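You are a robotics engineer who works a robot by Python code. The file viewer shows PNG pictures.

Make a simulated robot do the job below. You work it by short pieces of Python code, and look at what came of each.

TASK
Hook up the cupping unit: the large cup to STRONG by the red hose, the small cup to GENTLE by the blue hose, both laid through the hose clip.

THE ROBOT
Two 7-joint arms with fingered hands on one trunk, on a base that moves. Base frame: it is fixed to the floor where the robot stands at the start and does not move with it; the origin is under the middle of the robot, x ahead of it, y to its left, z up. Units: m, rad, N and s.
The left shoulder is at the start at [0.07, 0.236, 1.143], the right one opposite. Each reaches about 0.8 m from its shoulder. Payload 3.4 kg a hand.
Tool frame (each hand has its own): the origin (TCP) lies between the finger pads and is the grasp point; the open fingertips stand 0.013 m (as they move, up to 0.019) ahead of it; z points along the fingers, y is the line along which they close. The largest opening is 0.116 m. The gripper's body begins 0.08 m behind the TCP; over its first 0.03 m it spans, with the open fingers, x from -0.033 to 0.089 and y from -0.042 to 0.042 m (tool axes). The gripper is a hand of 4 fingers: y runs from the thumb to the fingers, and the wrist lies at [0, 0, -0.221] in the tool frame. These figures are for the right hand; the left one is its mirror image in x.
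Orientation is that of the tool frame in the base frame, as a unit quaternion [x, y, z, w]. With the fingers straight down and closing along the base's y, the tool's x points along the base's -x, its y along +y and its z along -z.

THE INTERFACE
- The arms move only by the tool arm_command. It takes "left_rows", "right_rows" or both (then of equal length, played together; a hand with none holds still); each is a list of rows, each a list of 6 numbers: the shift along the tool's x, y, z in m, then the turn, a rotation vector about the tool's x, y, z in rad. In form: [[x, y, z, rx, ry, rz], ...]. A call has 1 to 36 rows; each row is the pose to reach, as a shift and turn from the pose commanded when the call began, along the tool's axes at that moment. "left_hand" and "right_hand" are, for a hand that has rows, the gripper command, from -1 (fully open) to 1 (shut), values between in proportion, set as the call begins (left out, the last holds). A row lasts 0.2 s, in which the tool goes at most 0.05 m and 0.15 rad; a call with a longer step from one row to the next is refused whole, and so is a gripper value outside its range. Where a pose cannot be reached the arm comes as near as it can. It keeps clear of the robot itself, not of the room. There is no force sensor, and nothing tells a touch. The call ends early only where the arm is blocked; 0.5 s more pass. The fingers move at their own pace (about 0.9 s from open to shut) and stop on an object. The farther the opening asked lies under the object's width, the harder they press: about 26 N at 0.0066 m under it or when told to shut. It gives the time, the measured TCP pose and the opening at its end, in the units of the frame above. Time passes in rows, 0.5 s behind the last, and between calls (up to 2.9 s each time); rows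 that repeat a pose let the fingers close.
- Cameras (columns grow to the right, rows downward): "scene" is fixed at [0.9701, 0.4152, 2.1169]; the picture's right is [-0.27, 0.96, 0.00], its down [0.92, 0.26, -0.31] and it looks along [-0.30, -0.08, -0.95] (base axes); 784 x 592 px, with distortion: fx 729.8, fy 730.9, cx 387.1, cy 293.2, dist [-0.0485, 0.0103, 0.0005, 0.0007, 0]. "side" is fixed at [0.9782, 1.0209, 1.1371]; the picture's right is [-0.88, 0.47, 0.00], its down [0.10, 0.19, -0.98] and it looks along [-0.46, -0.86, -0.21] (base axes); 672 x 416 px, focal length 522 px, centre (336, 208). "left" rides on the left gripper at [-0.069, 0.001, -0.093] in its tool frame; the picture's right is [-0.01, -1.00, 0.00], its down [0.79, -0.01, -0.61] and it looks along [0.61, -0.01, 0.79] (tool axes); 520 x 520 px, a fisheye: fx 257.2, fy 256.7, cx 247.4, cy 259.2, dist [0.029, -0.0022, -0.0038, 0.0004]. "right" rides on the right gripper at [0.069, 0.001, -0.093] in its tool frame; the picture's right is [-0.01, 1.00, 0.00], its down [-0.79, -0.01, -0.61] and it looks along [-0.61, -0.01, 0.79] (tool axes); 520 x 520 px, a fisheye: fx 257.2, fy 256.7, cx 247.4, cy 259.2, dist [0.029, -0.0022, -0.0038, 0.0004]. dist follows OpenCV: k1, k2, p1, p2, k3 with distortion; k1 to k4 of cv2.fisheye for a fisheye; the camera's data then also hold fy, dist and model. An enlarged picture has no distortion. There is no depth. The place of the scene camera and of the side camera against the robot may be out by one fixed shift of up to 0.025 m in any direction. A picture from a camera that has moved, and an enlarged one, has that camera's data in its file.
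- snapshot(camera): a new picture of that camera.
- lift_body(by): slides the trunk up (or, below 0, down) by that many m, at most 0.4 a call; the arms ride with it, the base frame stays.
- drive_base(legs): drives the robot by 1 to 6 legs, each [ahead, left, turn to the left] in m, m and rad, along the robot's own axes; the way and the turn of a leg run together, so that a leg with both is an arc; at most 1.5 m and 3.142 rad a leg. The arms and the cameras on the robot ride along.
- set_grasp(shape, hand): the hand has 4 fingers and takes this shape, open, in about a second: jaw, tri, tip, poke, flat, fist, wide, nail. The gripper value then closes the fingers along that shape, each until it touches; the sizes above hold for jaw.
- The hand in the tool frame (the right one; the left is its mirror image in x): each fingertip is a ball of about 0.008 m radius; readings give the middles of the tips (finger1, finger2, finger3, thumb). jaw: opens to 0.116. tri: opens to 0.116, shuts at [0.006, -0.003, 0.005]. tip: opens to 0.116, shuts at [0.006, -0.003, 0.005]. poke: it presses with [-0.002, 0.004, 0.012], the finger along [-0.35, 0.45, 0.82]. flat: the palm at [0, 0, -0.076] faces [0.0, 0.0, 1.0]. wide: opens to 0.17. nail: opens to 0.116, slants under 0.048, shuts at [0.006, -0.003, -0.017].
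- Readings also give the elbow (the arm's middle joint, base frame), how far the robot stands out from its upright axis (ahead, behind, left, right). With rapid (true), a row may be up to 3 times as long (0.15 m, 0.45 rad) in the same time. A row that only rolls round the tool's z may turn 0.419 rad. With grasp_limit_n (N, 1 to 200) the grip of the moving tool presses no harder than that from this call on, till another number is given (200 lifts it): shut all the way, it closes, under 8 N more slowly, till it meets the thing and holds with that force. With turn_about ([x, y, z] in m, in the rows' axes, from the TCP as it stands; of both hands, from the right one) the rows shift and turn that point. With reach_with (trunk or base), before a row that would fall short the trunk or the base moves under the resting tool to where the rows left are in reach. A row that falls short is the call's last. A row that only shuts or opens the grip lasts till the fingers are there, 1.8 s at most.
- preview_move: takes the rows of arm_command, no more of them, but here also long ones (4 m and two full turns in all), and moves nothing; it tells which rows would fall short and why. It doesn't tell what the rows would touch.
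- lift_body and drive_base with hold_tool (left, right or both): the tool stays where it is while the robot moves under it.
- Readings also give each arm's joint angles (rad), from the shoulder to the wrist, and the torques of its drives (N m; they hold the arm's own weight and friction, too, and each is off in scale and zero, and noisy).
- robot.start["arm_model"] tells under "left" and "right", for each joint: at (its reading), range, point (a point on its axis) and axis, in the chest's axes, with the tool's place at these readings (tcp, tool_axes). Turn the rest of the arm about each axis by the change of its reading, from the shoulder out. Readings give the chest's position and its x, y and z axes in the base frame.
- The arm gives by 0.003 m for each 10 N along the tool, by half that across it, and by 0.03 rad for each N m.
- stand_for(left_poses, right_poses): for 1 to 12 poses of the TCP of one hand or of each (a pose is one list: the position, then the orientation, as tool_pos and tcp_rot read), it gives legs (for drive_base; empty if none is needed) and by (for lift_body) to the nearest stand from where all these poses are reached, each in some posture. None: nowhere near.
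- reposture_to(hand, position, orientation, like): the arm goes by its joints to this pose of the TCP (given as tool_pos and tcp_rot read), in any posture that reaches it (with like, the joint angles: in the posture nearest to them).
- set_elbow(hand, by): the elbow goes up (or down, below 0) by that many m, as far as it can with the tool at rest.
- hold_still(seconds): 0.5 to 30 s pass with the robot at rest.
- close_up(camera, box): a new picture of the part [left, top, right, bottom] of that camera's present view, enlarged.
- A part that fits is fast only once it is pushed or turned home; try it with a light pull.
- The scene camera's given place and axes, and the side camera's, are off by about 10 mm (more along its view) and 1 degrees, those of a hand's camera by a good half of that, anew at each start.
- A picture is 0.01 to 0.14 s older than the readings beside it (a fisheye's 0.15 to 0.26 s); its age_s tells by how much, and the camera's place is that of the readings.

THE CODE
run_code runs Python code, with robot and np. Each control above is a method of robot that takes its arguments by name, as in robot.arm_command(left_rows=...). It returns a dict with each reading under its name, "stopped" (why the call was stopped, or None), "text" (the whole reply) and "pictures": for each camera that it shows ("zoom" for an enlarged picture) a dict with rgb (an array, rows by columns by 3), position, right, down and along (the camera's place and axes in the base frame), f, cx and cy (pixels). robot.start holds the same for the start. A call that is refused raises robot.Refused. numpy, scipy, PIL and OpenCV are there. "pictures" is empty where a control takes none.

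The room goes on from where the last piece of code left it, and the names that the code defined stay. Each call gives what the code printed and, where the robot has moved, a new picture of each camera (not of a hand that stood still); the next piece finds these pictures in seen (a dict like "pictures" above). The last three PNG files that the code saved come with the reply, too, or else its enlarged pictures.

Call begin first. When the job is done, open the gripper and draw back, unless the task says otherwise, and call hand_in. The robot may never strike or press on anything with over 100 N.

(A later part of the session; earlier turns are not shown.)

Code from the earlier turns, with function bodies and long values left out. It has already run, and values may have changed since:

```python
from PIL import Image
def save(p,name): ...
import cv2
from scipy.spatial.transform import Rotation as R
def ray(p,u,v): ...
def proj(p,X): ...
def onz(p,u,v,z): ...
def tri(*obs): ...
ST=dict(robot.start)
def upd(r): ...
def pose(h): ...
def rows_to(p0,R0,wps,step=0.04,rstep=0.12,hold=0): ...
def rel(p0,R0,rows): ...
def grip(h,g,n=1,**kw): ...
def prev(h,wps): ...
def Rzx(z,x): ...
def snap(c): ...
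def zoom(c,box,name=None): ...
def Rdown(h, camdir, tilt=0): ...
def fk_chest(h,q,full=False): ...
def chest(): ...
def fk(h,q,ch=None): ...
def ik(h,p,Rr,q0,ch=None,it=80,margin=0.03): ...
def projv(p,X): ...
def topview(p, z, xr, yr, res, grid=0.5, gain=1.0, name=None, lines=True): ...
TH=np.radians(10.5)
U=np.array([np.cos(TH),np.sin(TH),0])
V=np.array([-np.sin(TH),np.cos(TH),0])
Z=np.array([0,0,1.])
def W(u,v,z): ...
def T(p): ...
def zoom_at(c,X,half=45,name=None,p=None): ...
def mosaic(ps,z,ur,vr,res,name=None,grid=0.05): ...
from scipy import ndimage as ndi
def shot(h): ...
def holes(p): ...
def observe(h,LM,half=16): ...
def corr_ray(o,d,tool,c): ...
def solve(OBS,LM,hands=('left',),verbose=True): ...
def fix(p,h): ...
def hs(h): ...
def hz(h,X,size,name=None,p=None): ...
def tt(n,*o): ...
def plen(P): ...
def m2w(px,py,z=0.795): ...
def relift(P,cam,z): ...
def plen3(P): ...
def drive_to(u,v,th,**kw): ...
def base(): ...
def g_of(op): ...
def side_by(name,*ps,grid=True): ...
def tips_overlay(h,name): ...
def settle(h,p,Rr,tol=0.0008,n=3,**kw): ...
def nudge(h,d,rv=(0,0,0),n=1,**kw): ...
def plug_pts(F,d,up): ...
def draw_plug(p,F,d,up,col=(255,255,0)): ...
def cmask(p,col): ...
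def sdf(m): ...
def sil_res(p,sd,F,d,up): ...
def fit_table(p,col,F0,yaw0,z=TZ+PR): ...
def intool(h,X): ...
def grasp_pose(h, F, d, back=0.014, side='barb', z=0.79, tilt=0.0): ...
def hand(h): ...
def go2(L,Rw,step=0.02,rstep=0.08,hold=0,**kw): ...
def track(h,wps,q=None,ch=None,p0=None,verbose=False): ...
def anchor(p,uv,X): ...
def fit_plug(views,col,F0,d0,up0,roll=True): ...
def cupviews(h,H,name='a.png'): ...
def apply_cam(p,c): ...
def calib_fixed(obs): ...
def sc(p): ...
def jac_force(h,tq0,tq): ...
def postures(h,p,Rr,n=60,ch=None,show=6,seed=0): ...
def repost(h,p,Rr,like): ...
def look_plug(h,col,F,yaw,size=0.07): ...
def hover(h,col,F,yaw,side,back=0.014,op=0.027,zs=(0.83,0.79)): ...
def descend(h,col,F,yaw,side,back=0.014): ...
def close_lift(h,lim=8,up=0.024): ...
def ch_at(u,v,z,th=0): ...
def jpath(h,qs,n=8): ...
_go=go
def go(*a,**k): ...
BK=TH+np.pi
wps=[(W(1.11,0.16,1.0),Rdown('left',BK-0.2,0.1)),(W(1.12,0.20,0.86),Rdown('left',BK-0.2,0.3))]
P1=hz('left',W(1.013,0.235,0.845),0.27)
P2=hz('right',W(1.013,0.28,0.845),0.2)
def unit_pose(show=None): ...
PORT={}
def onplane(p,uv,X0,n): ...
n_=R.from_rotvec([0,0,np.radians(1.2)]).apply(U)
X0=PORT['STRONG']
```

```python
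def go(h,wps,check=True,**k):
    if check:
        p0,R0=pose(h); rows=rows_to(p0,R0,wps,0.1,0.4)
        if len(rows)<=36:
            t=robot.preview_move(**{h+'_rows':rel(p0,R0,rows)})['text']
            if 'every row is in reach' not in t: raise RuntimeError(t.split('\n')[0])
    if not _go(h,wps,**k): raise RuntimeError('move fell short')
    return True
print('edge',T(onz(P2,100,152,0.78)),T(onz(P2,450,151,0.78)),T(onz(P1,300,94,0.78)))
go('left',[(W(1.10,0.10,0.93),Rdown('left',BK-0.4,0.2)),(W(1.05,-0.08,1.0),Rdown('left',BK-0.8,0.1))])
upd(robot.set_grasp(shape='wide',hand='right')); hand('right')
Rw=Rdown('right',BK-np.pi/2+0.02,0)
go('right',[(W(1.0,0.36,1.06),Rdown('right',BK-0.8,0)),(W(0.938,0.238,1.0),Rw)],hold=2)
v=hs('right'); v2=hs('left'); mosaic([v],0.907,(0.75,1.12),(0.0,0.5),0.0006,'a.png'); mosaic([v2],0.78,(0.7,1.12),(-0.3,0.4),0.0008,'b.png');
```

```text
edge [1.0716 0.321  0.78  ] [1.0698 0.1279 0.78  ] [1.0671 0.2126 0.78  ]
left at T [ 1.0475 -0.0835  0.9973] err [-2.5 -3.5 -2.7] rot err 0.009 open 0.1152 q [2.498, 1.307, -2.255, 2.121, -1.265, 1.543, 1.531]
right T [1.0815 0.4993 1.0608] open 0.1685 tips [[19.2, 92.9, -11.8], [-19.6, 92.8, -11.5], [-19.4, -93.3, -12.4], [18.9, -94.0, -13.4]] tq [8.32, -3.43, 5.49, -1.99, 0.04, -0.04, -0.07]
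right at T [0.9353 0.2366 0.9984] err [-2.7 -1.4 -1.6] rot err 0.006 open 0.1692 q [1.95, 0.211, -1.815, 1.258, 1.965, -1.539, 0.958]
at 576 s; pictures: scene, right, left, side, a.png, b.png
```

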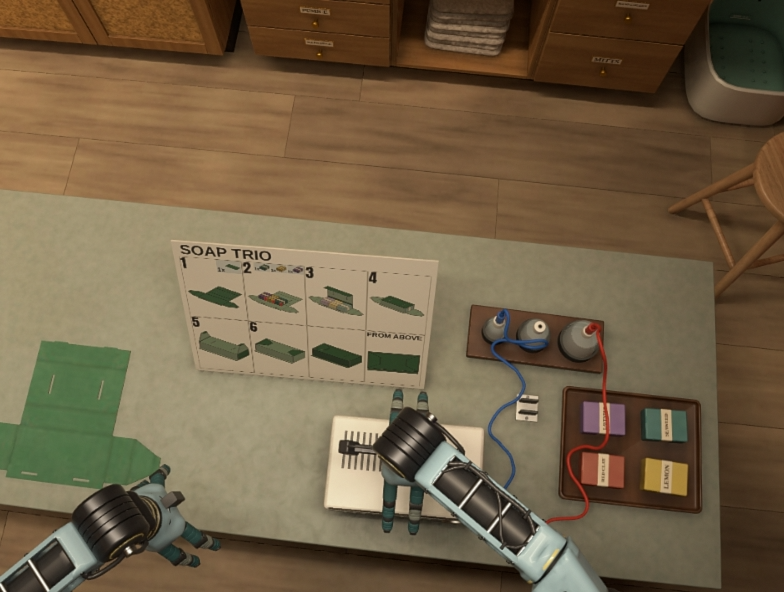

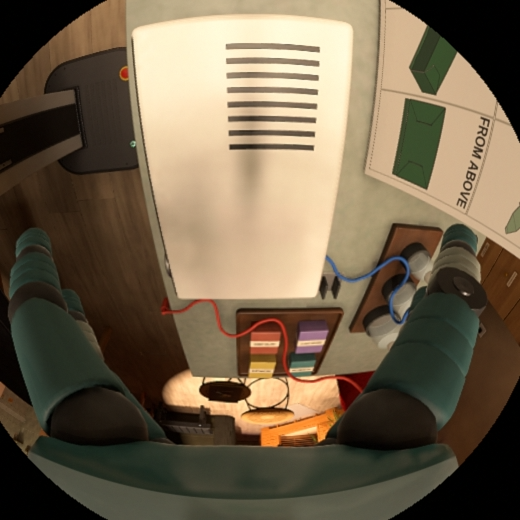

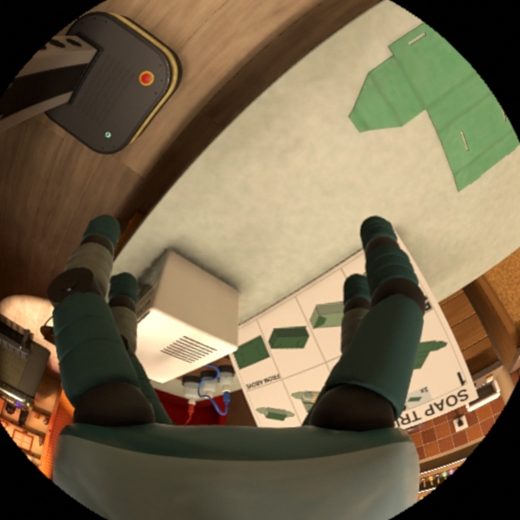

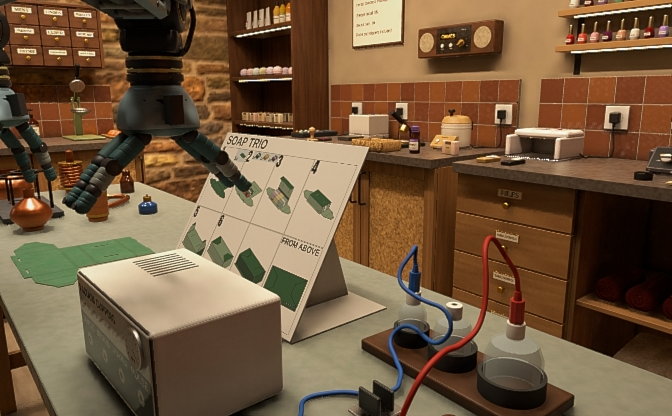

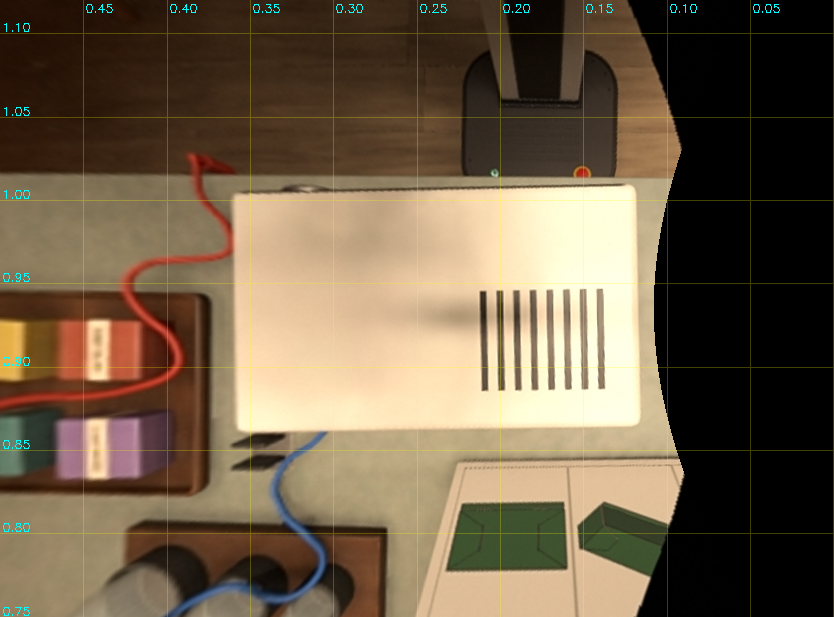

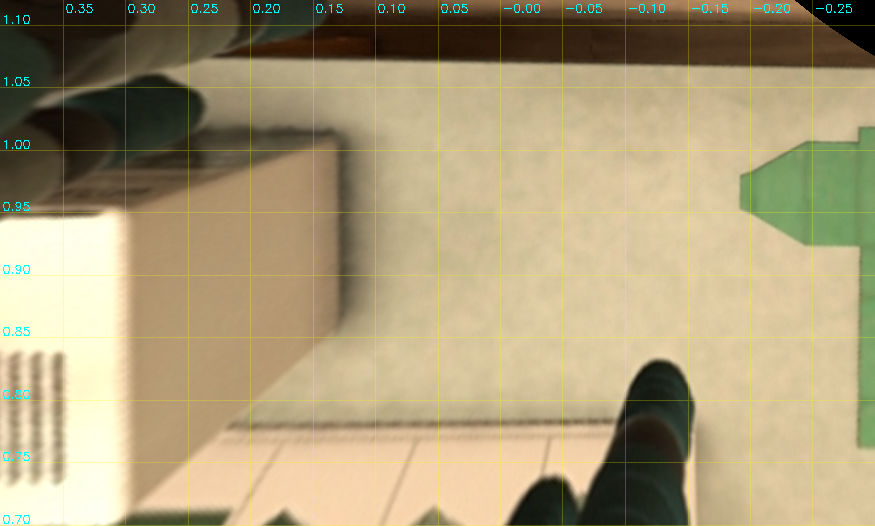

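```python
go('right',[(W(1.03,0.36,1.04),Rdown('right',BK-0.3,0))])
upd(robot.set_grasp(shape='jaw',hand='right'))
upd(robot.arm_command(left_rows=[[0]*6]*5,right_rows=[[0]*6]*5,left_hand=g_of(0.004),right_hand=g_of(0.004),grasp_limit_n=200))
go('left',[(W(1.02,-0.08,1.04),Rdown('left',BK-2.0,0))])
drive_to(1.36,0.22,np.pi)
def pegs(c,th,gap,z=0.888,tA=0.10,tB=-0.10):
    n=W(np.cos(th),np.sin(th),0); t=W(-np.sin(th),np.cos(th),0); C=W(c[0],c[1],z); off=0.0735+0.019+0.008+gap
    return (C-n*off+t*tB,Rdown('left',TH+th,0)),(C+n*off+t*tA,Rdown('right',TH+th+np.pi,0))
c0=np.array([0.935,0.239]); c1=np.array([0.931,0.212]); th0=0.02
L0,R0_=pegs(c0,th0,0.012,0.97)
seq=[pegs(c0+(c1-c0)*s,th0+(np.pi/2-th0)*s,0) for s in np.linspace(0,1,7)]
print(T(pose('left')[0]),T(pose('right')[0]))
for i,h in enumerate(('left','right')):
    w=[(L0,R0_)[i]]+[s[i] for s in seq]; track(h,w[:2]); track(h,w); prev(h,w)
```

```text
right at T [1.0291 0.363  1.0395] err [-0.9  3.  -0.5] rot err 0.001 open 0.1692 q [2.019, 0.789, -1.658, 1.88, 1.939, -1.691, -0.194]
left at T [ 1.0206 -0.0795  1.0408] err [0.6 0.5 0.8] rot err 0.005 open 0.0042 q [2.344, 1.11, -2.037, 1.901, -1.187, 1.695, 0.332]
base T [1.3601 0.2174] heading -3.1403 chest z 1.123 out [0.482, 0.263, 0.543, 0.475]
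[ 0.9353 -0.066   1.0408] [0.9336 0.3763 1.0403]
[ 1.82  0.37 -1.97  1.41 -1.28  1.32 -0.6 ] worst 0.0001 maxstep 0.08 min|q6| 1.32 elbow [ 1.03 -0.09  1.18] wrist [0.84 0.14 1.11]
[ 2.11  0.66 -2.13  2.31 -1.38  1.15  1.48] worst 0.0001 maxstep 0.1 min|q6| 1.15 elbow [ 1.08 -0.16  1.23] wrist [1.03 0.11 1.11]
every row is in reach
left fingertips at the last pose, as now bent (base frame): [[1.005, 0.281, 0.884], [0.998, 0.318, 0.884], [0.979, 0.314, 0.883], [0.985, 0.278, 0.883]]
[ 1.83  0.81 -1.87  2.33  1.63 -1.37 -0.1 ] worst 0.0 maxstep 0.07 min|q6| 1.37 elbow [1.09 0.64 1.17] wrist [1.03 0.34 1.11]
[ 1.69  0.41 -1.79  1.38  1.71 -1.43 -2.19] worst 0.0001 maxstep 0.1 min|q6| 1.37 elbow [1.03 0.54 1.15] wrist [0.83 0.31 1.11]
every row is in reach
right fingertips at the last pose, as now bent (base frame): [[0.766, 0.478, 0.883], [0.773, 0.441, 0.883], [0.754, 0.437, 0.885], [0.747, 0.475, 0.884]]
at 590 s; pictures: scene, right, left, side
```

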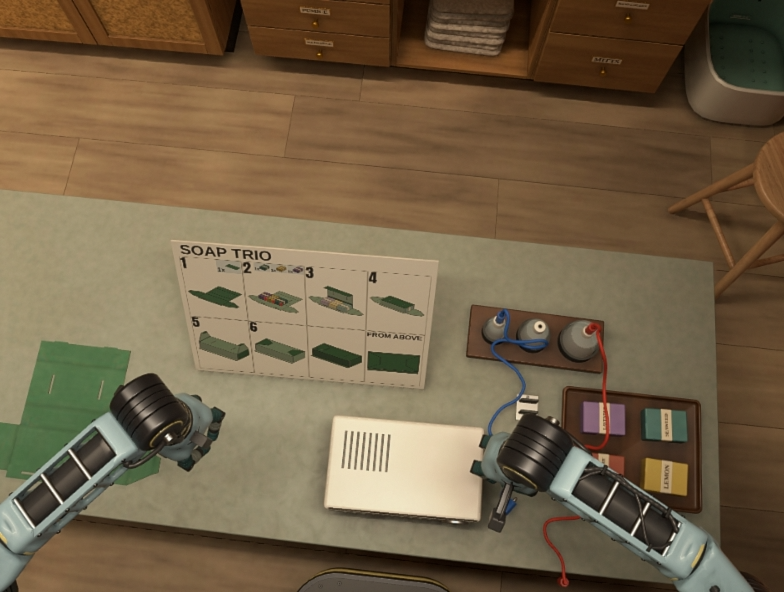

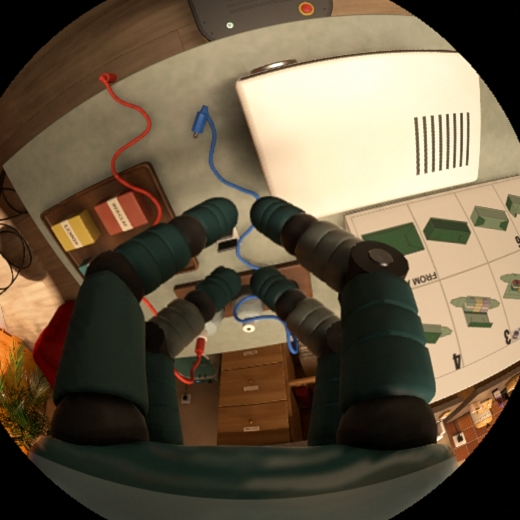

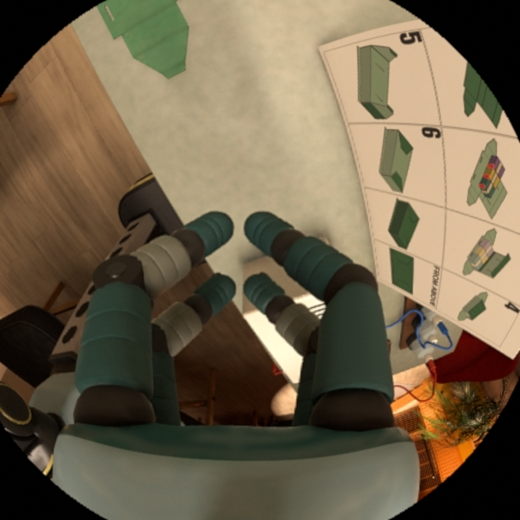

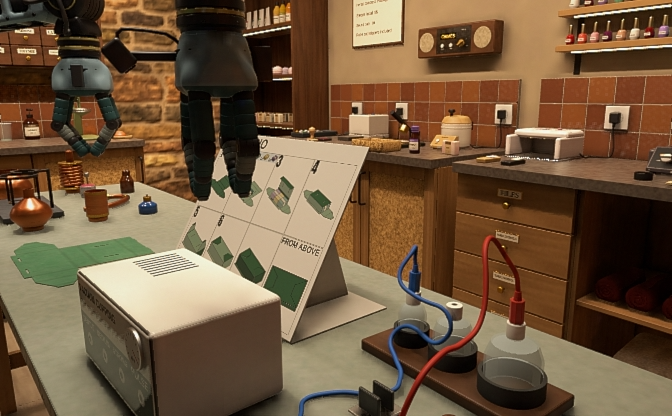

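```python
def pg(c,th,gap,z=0.885): return pegs(c,th,gap,z,0.028,-0.10)
L0,R0_=pg(c0,th0,0.012,0.98)
go('right',[R0_]); go('left',[L0])
go2(*pg(c0,th0,0.010),step=0.015)
go2(*pg(c0,th0,0.001),step=0.004)
```

```text
right at T [1.0432 0.2712 0.9795] err [-3.7  2.  -0.5] rot err 0.003 open 0.005 q [1.974, 0.548, -1.651, 2.187, 1.927, -1.48, 0.019]
left at T [0.8238 0.137  0.9775] err [-0.8  0.2 -2.5] rot err 0.007 open 0.0042 q [1.939, 0.347, -1.873, 1.307, -1.196, 1.506, -0.653]
left T [0.8269 0.1362 0.8864] err [ 0.3 -0.6  1.4] rot 0.007 open 0.0042 q [1.798, 0.358, -1.957, 1.368, -1.292, 1.319, -0.623]
right T [1.0466 0.2653 0.8867] err [ 1.7 -3.9  1.7] rot 0.002 open 0.005 q [1.824, 0.489, -1.841, 2.229, 1.658, -1.319, 0.106]
left T [0.835  0.139  0.8849] err [-0.5  2.  -0.1] rot 0.007 open 0.0042 q [1.806, 0.374, -1.963, 1.419, -1.306, 1.304, -0.578]
right T [1.037  0.2697 0.8854] err [1.1 0.7 0.4] rot 0.008 open 0.005 q [1.817, 0.506, -1.848, 2.21, 1.646, -1.318, 0.075]
at 598 s; pictures: scene, right, left, side
```

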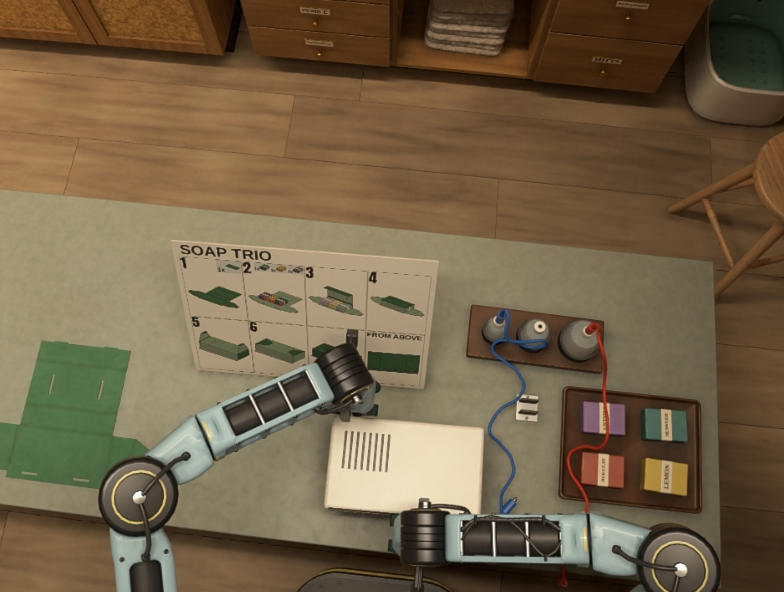

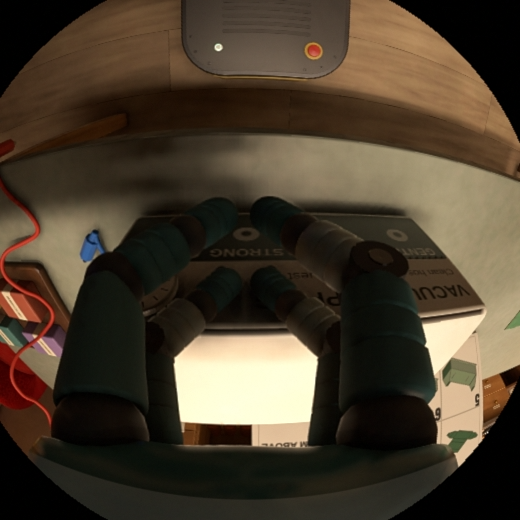

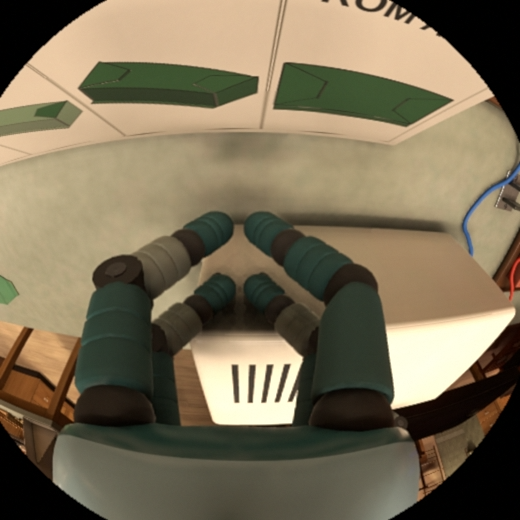

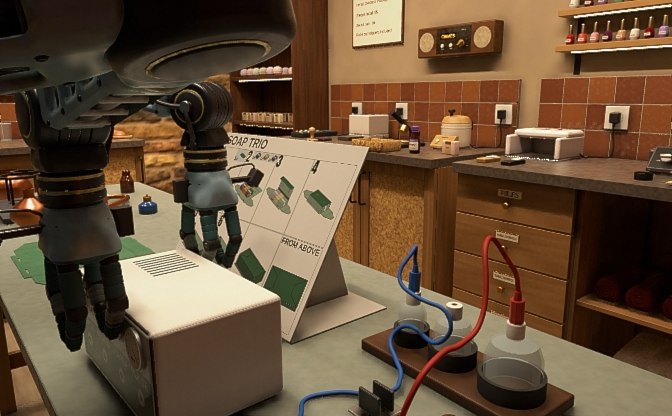

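```python
def turn_to(s): 
    return go2(*pg(c0+(c1-c0)*s,th0+(np.pi/2-th0)*s,0),step=0.005,rstep=0.04)
tqL=np.array(ST['left_joint torques']); tqR=np.array(ST['right_joint torques'])
turn_to(0.1); print(jac_force('left',tqL,ST['left_joint torques']),jac_force('right',tqR,ST['right_joint torques']))
turn_to(0.22); print(jac_force('left',tqL,ST['left_joint torques']),jac_force('right',tqR,ST['right_joint torques']))
```

```text
left T [0.8505 0.1205 0.8857] err [-2.5  0.2  0.7] rot 0.006 open 0.0042 q [1.84, 0.45, -1.984, 1.531, -1.316, 1.297, -0.4]
right T [1.0314 0.2805 0.8848] err [ 2.7 -0.8 -0.2] rot 0.003 open 0.0051 q [1.812, 0.548, -1.852, 2.211, 1.644, -1.33, -0.119]
[10.4976 -1.0024 -2.6938] [-9.6486 -0.9797 -0.3461]
left T [0.8747 0.1018 0.8855] err [-0.7 -2.2  0.5] rot 0.01 open 0.0047 q [1.876, 0.552, -2.009, 1.676, -1.326, 1.279, -0.175]
right T [1.0194 0.2971 0.883 ] err [ 1.2  2.3 -2. ] rot 0.004 open 0.0048 q [1.803, 0.613, -1.854, 2.206, 1.634, -1.337, -0.372]
[12.0504  2.278  -4.441 ] [-9.5971 -3.1937  1.1691]
at 601 s; pictures: scene, right, left, side
```

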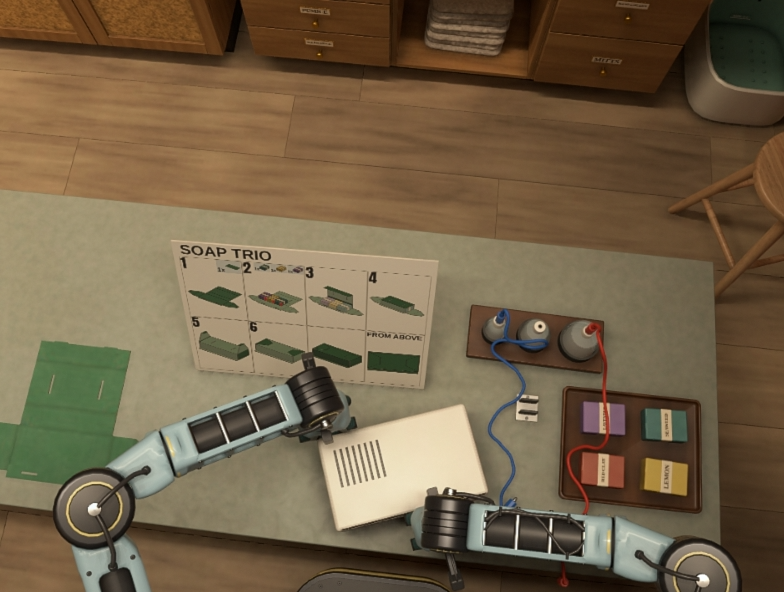

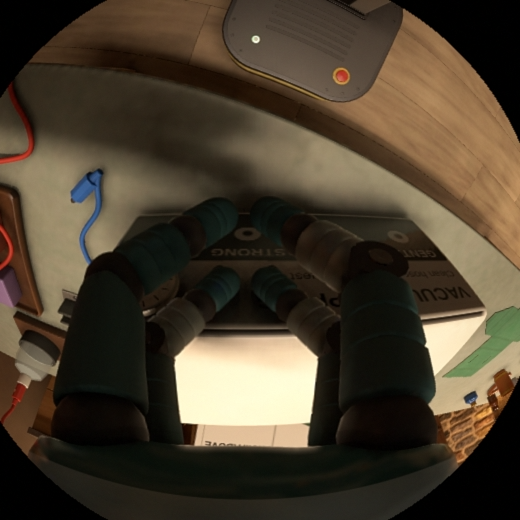

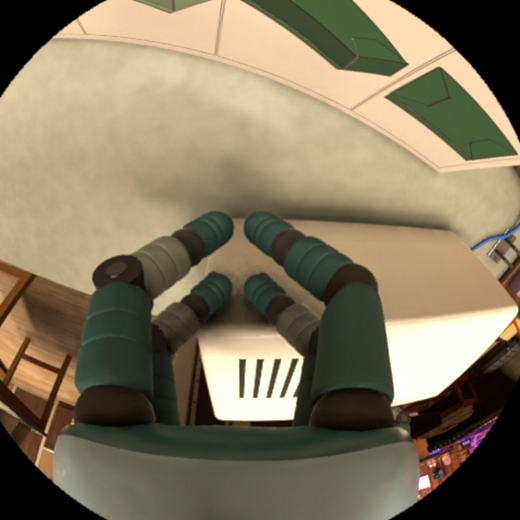

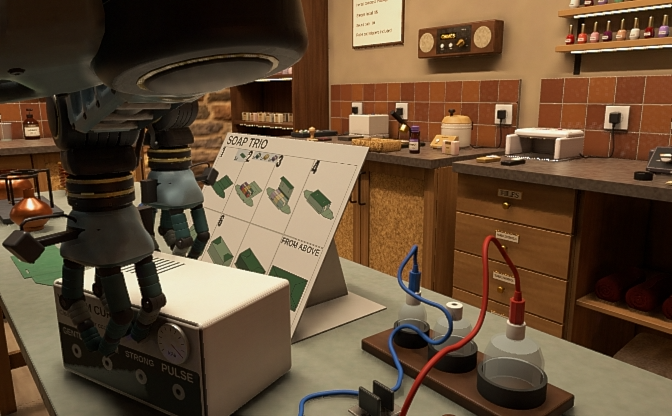

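```python
for s in(0.33,0.44,0.55): turn_to(s)
print(jac_force('left',tqL,ST['left_joint torques']),jac_force('right',tqR,ST['right_joint torques']))
zoom('scene',[300,350,540,570],'a.png'); zoom('side',[200,280,380,400],'b.png');
```

```text
left T [0.8967 0.0924 0.8851] err [-1.1 -0.5  0.1] rot 0.003 open 0.0045 q [1.927, 0.614, -2.051, 1.803, -1.344, 1.25, 0.042]
right T [1.005  0.3064 0.8845] err [-1.1  1.2 -0.5] rot 0.009 open 0.0046 q [1.812, 0.642, -1.866, 2.171, 1.655, -1.337, -0.613]
left T [0.9212 0.0839 0.8853] err [ 0.1 -1.9  0.3] rot 0.004 open 0.0044 q [1.962, 0.674, -2.073, 1.923, -1.365, 1.243, 0.269]
right T [0.9923 0.3161 0.8838] err [ 0.4  2.6 -1.2] rot 0.004 open 0.0051 q [1.805, 0.665, -1.862, 2.145, 1.641, -1.351, -0.826]
left T [0.946  0.082  0.8848] err [ 1.1 -0.9 -0.2] rot 0.003 open 0.0048 q [1.99, 0.721, -2.089, 2.033, -1.384, 1.23, 0.501]
right T [0.9753 0.3187 0.8846] err [-0.6 -0.4 -0.4] rot 0.005 open 0.0048 q [1.789, 0.663, -1.85, 2.082, 1.653, -1.367, -1.061]
[11.8525 18.6523 -4.5404] [ -4.5505 -23.0168  10.3438]
at 606 s; pictures: scene, right, left, side, a.png, b.png
```

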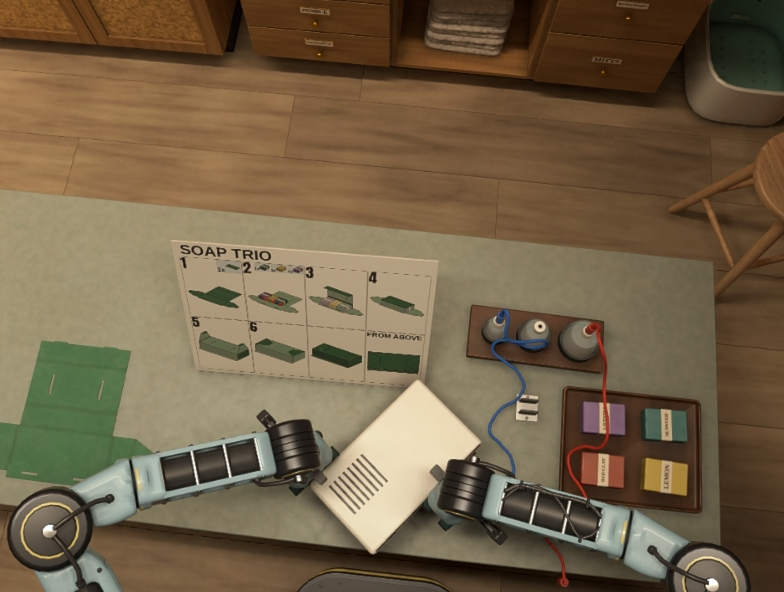

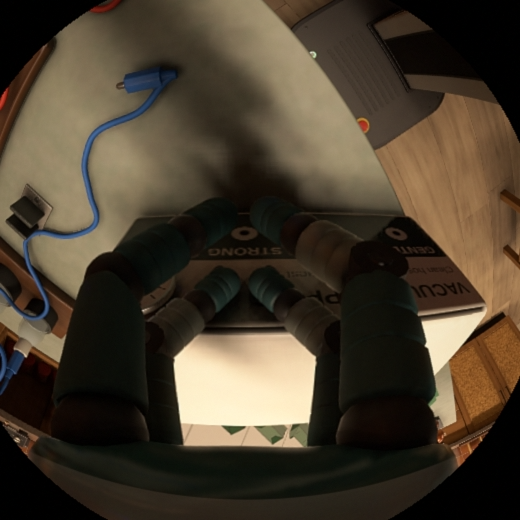

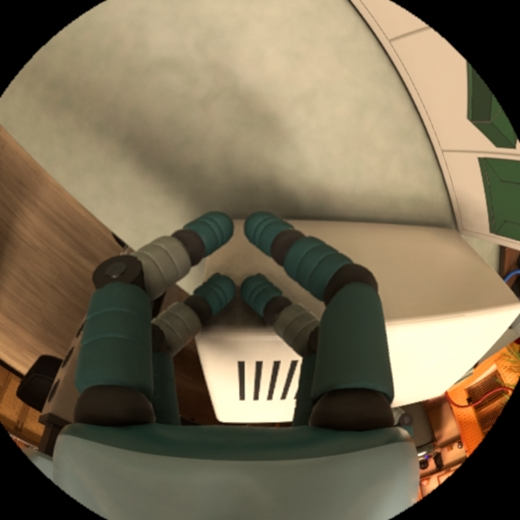

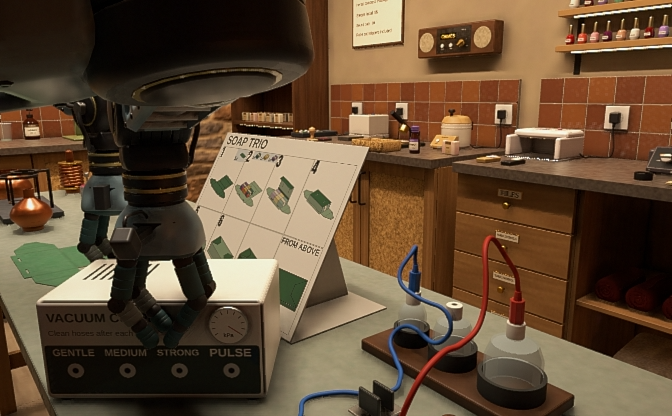

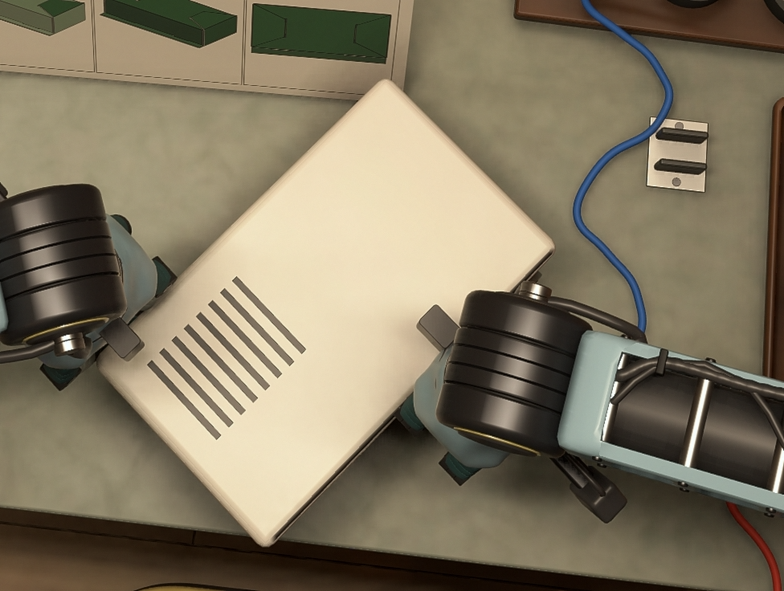

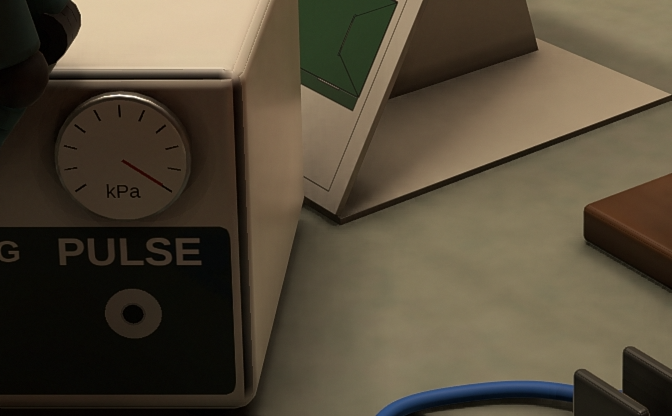

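```python
p=sc(zoom('scene',[300,350,540,570]))
for uv in[(387,79),(555,247),(264,547),(98,370)]: print(T(onz(p,*uv,0.905)))
print('board foot',T(onz(p,350,99,0.782)))
def turn_to(s,gap=0.0015,du=0.0): 
    return go2(*pg(c0+(c1-c0)*s+[du,0],th0+(np.pi/2-th0)*s,gap),step=0.005,rstep=0.04)
for s in(0.62,0.72,0.82): 
    turn_to(s,0.001,0.002); print(jac_force('left',tqL,ST['left_joint torques']),jac_force('right',tqR,ST['right_joint torques']))
for s in(0.91,1.0): turn_to(s,0.001,0.001)
```

```text
[0.7914 0.2436 0.905 ]
[0.8854 0.3563 0.905 ]
[1.0776 0.1968 0.905 ]
[0.9874 0.0851 0.905 ]
board foot [0.784 0.22  0.782]
left T [0.9616 0.0829 0.8847] err [ 0.4  0.6 -0.3] rot 0.005 open 0.0047 q [2.04, 0.731, -2.131, 2.103, -1.384, 1.197, 0.653]
right T [0.9651 0.3216 0.8851] err [-2.6 -0.6  0.1] rot 0.006 open 0.0048 q [1.796, 0.665, -1.857, 2.053, 1.66, -1.365, -1.201]
[ 10.7669  18.7174 -11.0183] [ -1.8198 -20.7358   8.611 ]
left T [0.9855 0.0843 0.884 ] err [ 3.3 -1.1 -1. ] rot 0.0 open 0.0048 q [2.061, 0.745, -2.138, 2.182, -1.395, 1.194, 0.867]
right T [0.9522 0.322  0.885 ] err [ 0.8 -1.5  0. ] rot 0.006 open 0.0048 q [1.782, 0.66, -1.845, 2.007, 1.658, -1.368, -1.388]
[ 6.8958 15.0351 -9.5988] [ -1.1402 -17.014    7.6506]
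left T [1.002  0.0921 0.8839] err [ 0.1  0.4 -1.1] rot 0.008 open 0.004 q [2.072, 0.737, -2.135, 2.239, -1.398, 1.185, 1.08]
right T [0.9349 0.3233 0.8855] err [0.1 1.2 0.5] rot 0.002 open 0.0048 q [1.765, 0.637, -1.829, 1.93, 1.663, -1.384, -1.597]
[  3.9467  14.3185 -11.844 ] [  0.2621 -15.5889   9.1856]
left T [1.0175 0.1009 0.8839] err [ 0.3  0.9 -1.1] rot 0.005 open 0.004 q [2.086, 0.709, -2.129, 2.285, -1.401, 1.176, 1.295]
right T [0.9171 0.3194 0.8858] err [-1.7  0.6  0.8] rot 0.011 open 0.0053 q [1.763, 0.599, -1.836, 1.848, 1.682, -1.372, -1.791]
left T [1.0312 0.111  0.8853] err [-0.8  0.5  0.3] rot 0.004 open 0.0041 q [2.091, 0.679, -2.117, 2.325, -1.405, 1.162, 1.504]
right T [0.9043 0.3127 0.8863] err [ 0.3 -0.8  1.3] rot 0.002 open 0.0052 q [1.747, 0.557, -1.822, 1.775, 1.682, -1.388, -1.951]
at 614 s; pictures: scene, right, left, side, 717_zoom.png
```

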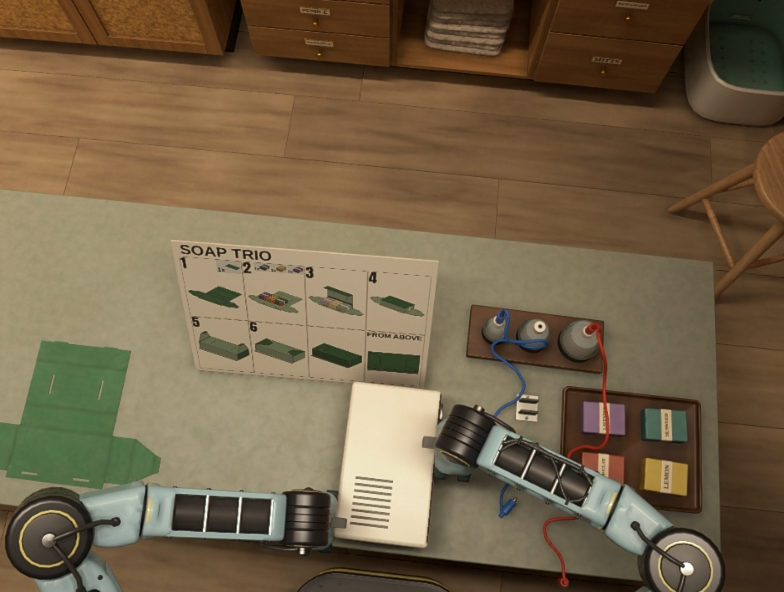

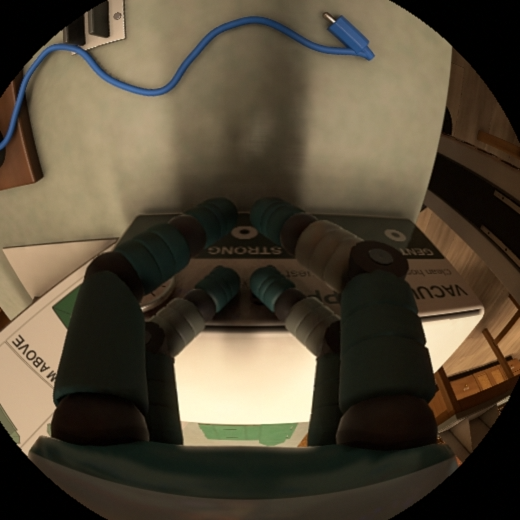

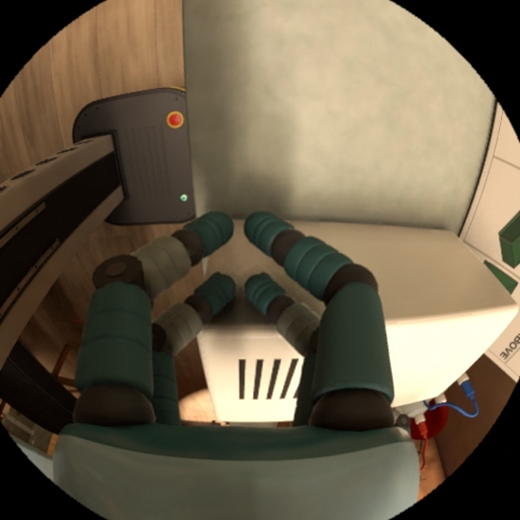

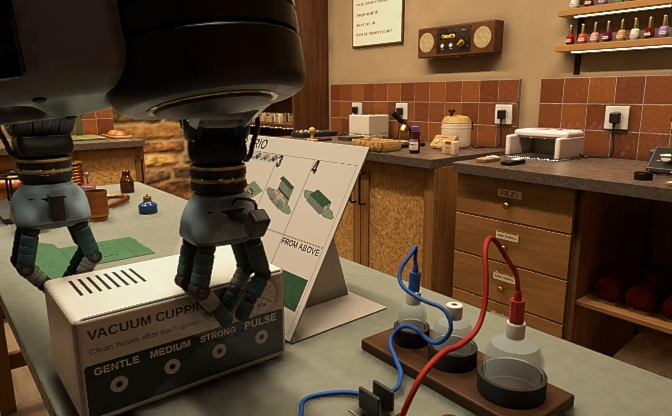

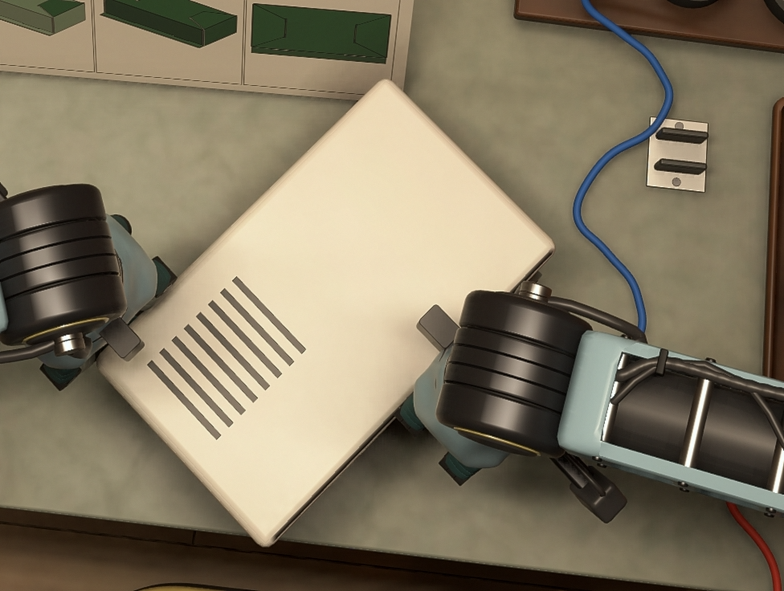

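```python
go2(*pg(c1,np.pi/2,0.018),step=0.006); go2(*pg(c1,np.pi/2,0.03,0.96),step=0.02)
grip('right',-1,5)
Rv=Rdown('right',TH-np.pi/2,0.35)
go('right',[(W(0.93,0.39,0.93),Rv),(W(0.93,0.385,0.87),Rv)],hold=2)
Q1=hz('right',W(0.95,0.285,0.825),0.2)
go('right',[(W(0.98,0.40,0.93),Rdown('right',TH-np.pi/2-0.3,0.2))],hold=2)
Q2=hz('right',W(0.95,0.285,0.825),0.2); side_by('a.png',Q1,Q2)
unit_pose();
```

```text
left T [1.0322 0.0954 0.8856] err [1.2 1.9 0.6] rot 0.004 open 0.004 q [2.103, 0.744, -2.14, 2.351, -1.421, 1.171, 1.47]
right T [0.9036 0.3263 0.8859] err [ 0.6 -4.2  0.9] rot 0.008 open 0.0053 q [1.745, 0.602, -1.824, 1.798, 1.672, -1.389, -1.981]
left T [1.0326 0.0829 0.9608] err [1.6 1.4 0.8] rot 0.004 open 0.0044 q [2.271, 0.846, -2.023, 2.346, -1.18, 1.339, 1.351]
right T [0.901  0.3409 0.96  ] err [-2.  -1.6  0. ] rot 0.001 open 0.0053 q [1.873, 0.651, -1.74, 1.785, 1.806, -1.536, -2.032]
right at T [0.9296 0.3901 0.8723] err [-0.4  5.1  2.3] rot err 0.004 open 0.116 q [1.632, 1.079, -1.782, 1.998, 1.759, -1.145, -2.292]
right at T [0.9831 0.3975 0.9288] err [ 3.1 -2.5 -1.2] rot err 0.009 open 0.116 q [1.789, 1.175, -1.724, 2.292, 1.695, -1.346, -1.735]
unit centre [0.9307 0.2072] size [146.2 245.9] angle 89.7
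at 621 s; pictures: scene, right, left, side, a.png
```

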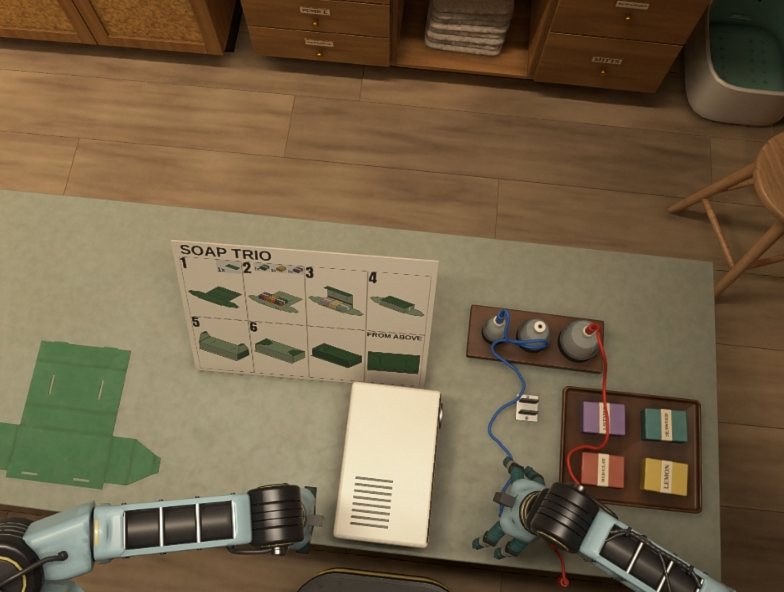

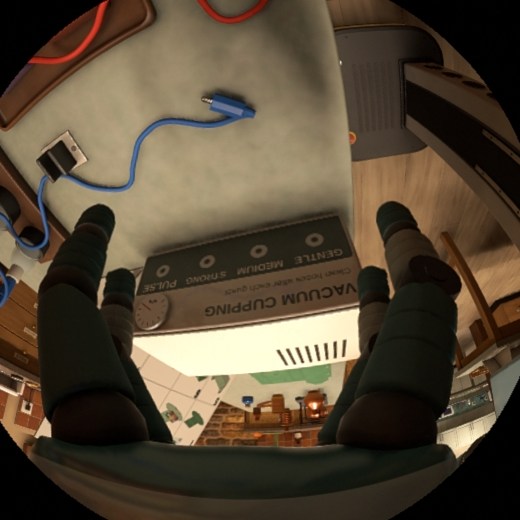

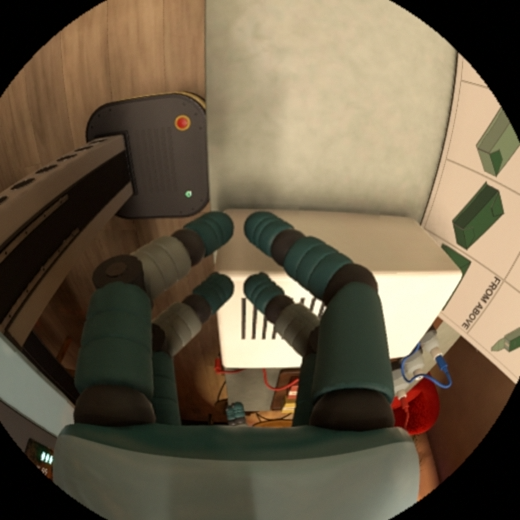

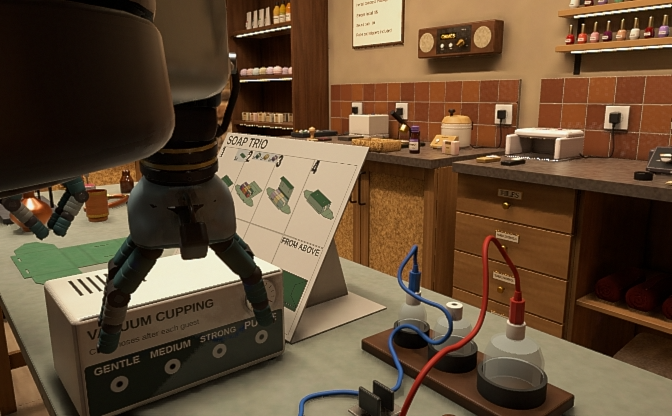

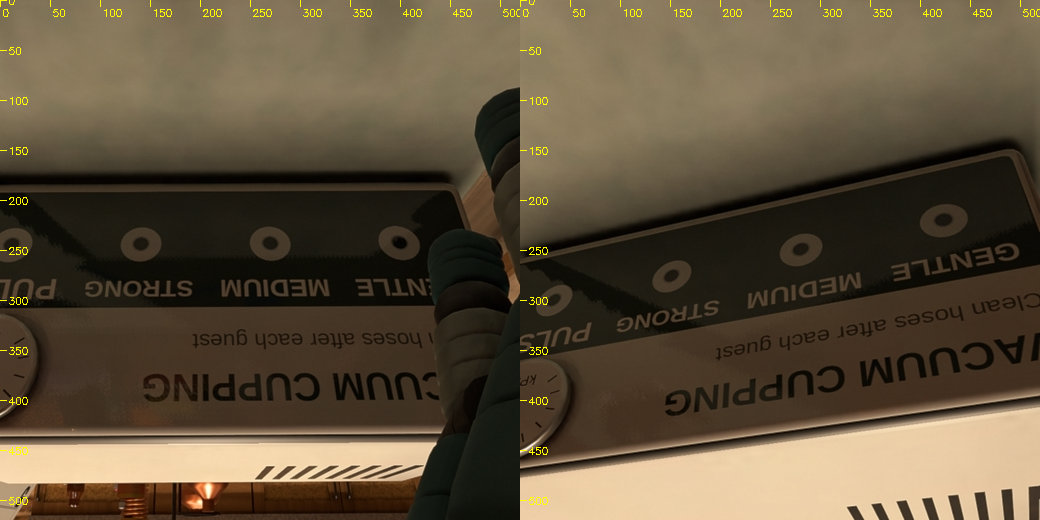

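```python
for k,a,b in [('GENTLE',(400,243),(944-520,220)),('MEDIUM',(270,243),(801-520,249)),('STRONG',(141,244),(672-520,276))]:
    PORT[k]=tt(k,(Q1,*a),(Q2,*b))
ps_=sc(zoom('scene',[520,540,600,592],'a.png'))
def R_plug(h,d,outward,a):
    # plug axis d, held by the pair away from the camera; outward = side of the plug away from the palm; a = lean of the hand
    d=np.array(d,float); o=np.array(outward,float); o=o-d*(o@d); o/=np.linalg.norm(o)
    z=o*np.cos(a)+d*np.sin(a); xf=d*np.cos(a)-o*np.sin(a)
    return Rzx(z,xf if h=='left' else -xf)
def tcp_for(h,pinch,Rr): return np.array(pinch)-Rr.apply([0.019 if h=='left' else -0.019,0,-0.0175])
AL=0.40
Rg=R_plug('right',-Z,-U,AL); pg_=tcp_for('right',W(1.085,0.53,0.76),Rg)
Rp_=R_plug('right',-V,-Z,AL); pp_=tcp_for('right',PORT['STRONG']+V*0.014,Rp_)
for (u,v,z) in [(1.5,0.2,1.05),(1.5,0.4,1.05),(1.5,0.05,1.05),(1.5,0.55,1.0)]:
    print(u,v,z); postures('right',pg_,Rg,ch=ch_at(u,v,z,np.pi),show=4,n=40)
print('port'); postures('right',pp_,Rp_,ch=ch_at(1.38,0.25,1.08,np.pi),show=4,n=40);
```

```text
GENTLE [1.0186 0.288  0.8248] [0.5168 0.5168]
MEDIUM [0.9608 0.2887 0.8244] [0.3899 0.3899]
STRONG [0.9035 0.2898 0.8248] [0.3463 0.3463]
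1.5 0.2 1.05
0.14 [ 0.64  1.64 -1.5   2.37 -0.63 -0.85 -2.69] elbow [1.42 0.71 1.04]
0.14 [-0.55 -0.03  0.37  2.37 -2.57  0.73 -2.  ] elbow [1.55 0.44 0.8 ]
0.14 [ 0.48  1.64 -1.34  2.37  2.51  0.85  0.47] elbow [1.42 0.71 1.04]
0.14 [-0.6   0.1   0.33  2.37  0.51 -0.66  1.32] elbow [1.56 0.47 0.81]
1.5 0.4 1.05
0.17 [-0.61 -0.18 -0.37  2.35 -0.56 -0.64  1.79] elbow [1.56 0.58 0.82]
0.16 [-0.61 -0.17 -0.37  2.35  2.58  0.64 -1.35] elbow [1.56 0.58 0.81]
0.16 [ 0.17  0.77 -1.05  2.35  2.54  1.31 -0.27] elbow [1.38 0.81 0.84]
0.04 [ 0.96  0.86 -1.81  2.35 -0.39 -1.55 -2.96] elbow [1.27 0.83 0.93]
1.5 0.05 1.05
0.47 [ 0.65  1.85 -1.52  2.04 -1.21 -0.51 -1.97] elbow [1.46 0.56 1.09]
0.47 [-0.46  2.09 -0.72  2.04 -1.1  -0.89 -1.71] elbow [1.36 0.54 1.15]
0.47 [ 0.02  1.92 -1.02  2.04  1.97  0.68  1.3 ] elbow [1.42 0.55 1.12]
0.47 [-0.58  0.41  0.67  2.04  1.18 -0.64  1.  ] elbow [1.55 0.41 0.83]
1.5 0.55 1.0
0.42 [ 0.05  0.02 -1.02  2.09 -0.89 -1.38  2.44] elbow [1.4  0.77 0.73]
0.42 [ 0.33  0.16 -1.2   2.09  2.43  1.58 -0.51] elbow [1.33 0.8  0.74]
0.15 [-0.32 -0.25 -0.84  2.09  2.05  1.03 -0.95] elbow [1.49 0.7  0.75]
0.11 [ 1.22  0.21 -1.83  2.09 -0.   -1.88 -2.89] elbow [1.18 0.82 0.9 ]
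port
0.8 [ 1.3   0.69 -1.46  1.7  -1.56  1.2   0.95] elbow [1.09 0.64 1.02]
0.79 [ 1.56  0.68 -1.78  1.7   1.77 -1.02 -2.21] elbow [1.08 0.64 1.07]
0.64 [ 1.08  0.65 -1.18  1.7   1.43 -1.37 -2.2 ] elbow [1.1  0.63 0.98]
0.5 [ 1.78  0.62 -2.06  1.7  -1.17  0.86  0.87] elbow [1.08 0.63 1.12]
at 621 s; pictures: a.png
```

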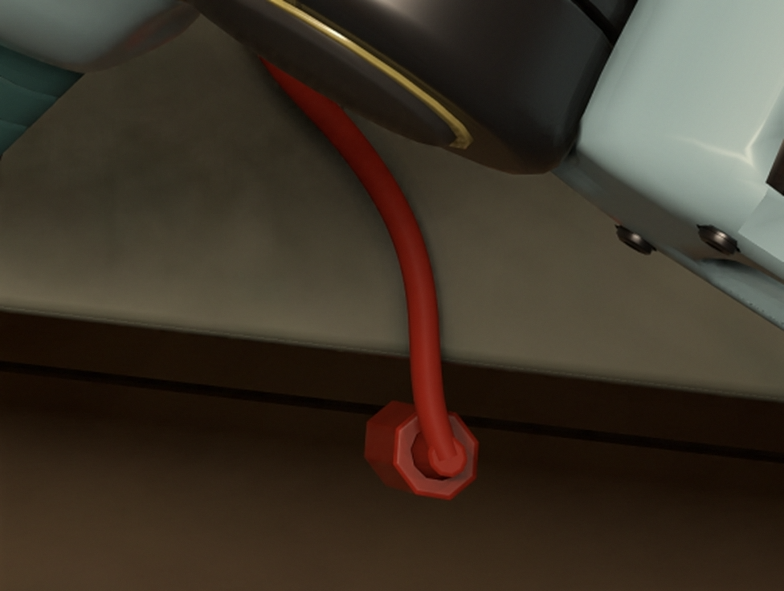

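```python
Rmid=R_plug('right',U,-Z,AL)
for (u,v,z,th) in [(1.5,0.05,1.05,0),(1.48,0.0,1.0,0),(1.48,0.0,1.0,-0.4),(1.45,-0.05,1.0,-0.5)]:
    ch=ch_at(u,v,z,np.pi+th); q,e=ik('right',pg_,Rg,[0.65,1.85,-1.52,2.04,-1.21,-0.51,-1.97],ch); print((u,v,z,th),np.round(q,2),round(e,4),T(fk('right',q,ch)[2][3]))
    q1=track('right',[(pg_+U*0.05+Z*0.06,Rg)],q=q,ch=ch,p0=(pg_,Rg))
    q2=track('right',[(W(1.08,0.52,0.90),Rg),(W(1.03,0.50,0.93),Rmid),(W(1.0,0.45,0.93),Rp_)],q=q,ch=ch,p0=(pg_,Rg))
```

```text
(1.5, 0.05, 1.05, 0) [ 0.65  1.85 -1.52  2.04 -1.21 -0.51 -1.97] 0.0001 [1.4609 0.5587 1.089 ]
[ 0.67  2.16 -1.54  2.26 -1.36 -0.48 -1.79] worst 0.0002 maxstep 0.08 min|q6| 0.48 elbow [1.51 0.53 1.15] wrist [1.32 0.53 0.92]
[-0.62  2.42  0.08  1.22 -0.25  1.36 -0.28] worst 0.0002 maxstep 0.14 min|q6| 0.03 elbow [1.29 0.47 1.2 ] wrist [1.   0.54 1.13]
(1.48, 0.0, 1.0, 0) [ 0.69  2.04 -1.5   2.02 -1.58 -0.42 -1.52] 0.0001 [1.4736 0.4949 1.0768]
[ 0.62  2.34 -1.46  2.18 -1.8  -0.49 -1.23] worst 0.0001 maxstep 0.08 min|q6| 0.42 elbow [1.51 0.45 1.14] wrist [1.32 0.53 0.92]
[-1.12  2.54  0.03  0.06 -2.83 -1.98  2.66] worst 0.1197 maxstep 1.03 min|q6| 0.26 elbow [1.2  0.39 1.07] wrist [0.98 0.57 1.19]
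(1.48, 0.0, 1.0, -0.4) [ 1.67  1.36 -2.14  1.81 -0.84 -0.08 -2.37] 0.0002 [1.5382 0.519  0.9925]
[ 1.71  1.64 -1.97  2.03 -1.69  0.17 -1.58] worst 0.0165 maxstep 1.41 min|q6| 0.01 elbow [1.61 0.5  0.99] wrist [1.32 0.53 0.92]
[ 1.87  0.2  -2.25  0.2  -0.53  1.86 -0.35] worst 0.0606 maxstep 1.57 min|q6| 0.02 elbow [1.28 0.38 1.06] wrist [1.02 0.53 1.13]
(1.45, -0.05, 1.0, -0.5) [ 0.76  1.26 -1.04  1.63 -1.11  0.23 -2.33] 0.0002 [1.551  0.4537 0.9317]
[ 0.75  1.52 -0.98  1.84 -0.97  0.26 -2.33] worst 0.0002 maxstep 0.07 min|q6| 0.24 elbow [1.6  0.45 0.98] wrist [1.32 0.53 0.92]
[ 1.8   0.09 -1.46  0.06 -1.34  1.95 -0.49] worst 0.078 maxstep 0.41 min|q6| 0.25 elbow [1.27 0.32 1.07] wrist [1.03 0.49 1.13]
at 621 s; pictures: none, as the robot has not moved
```

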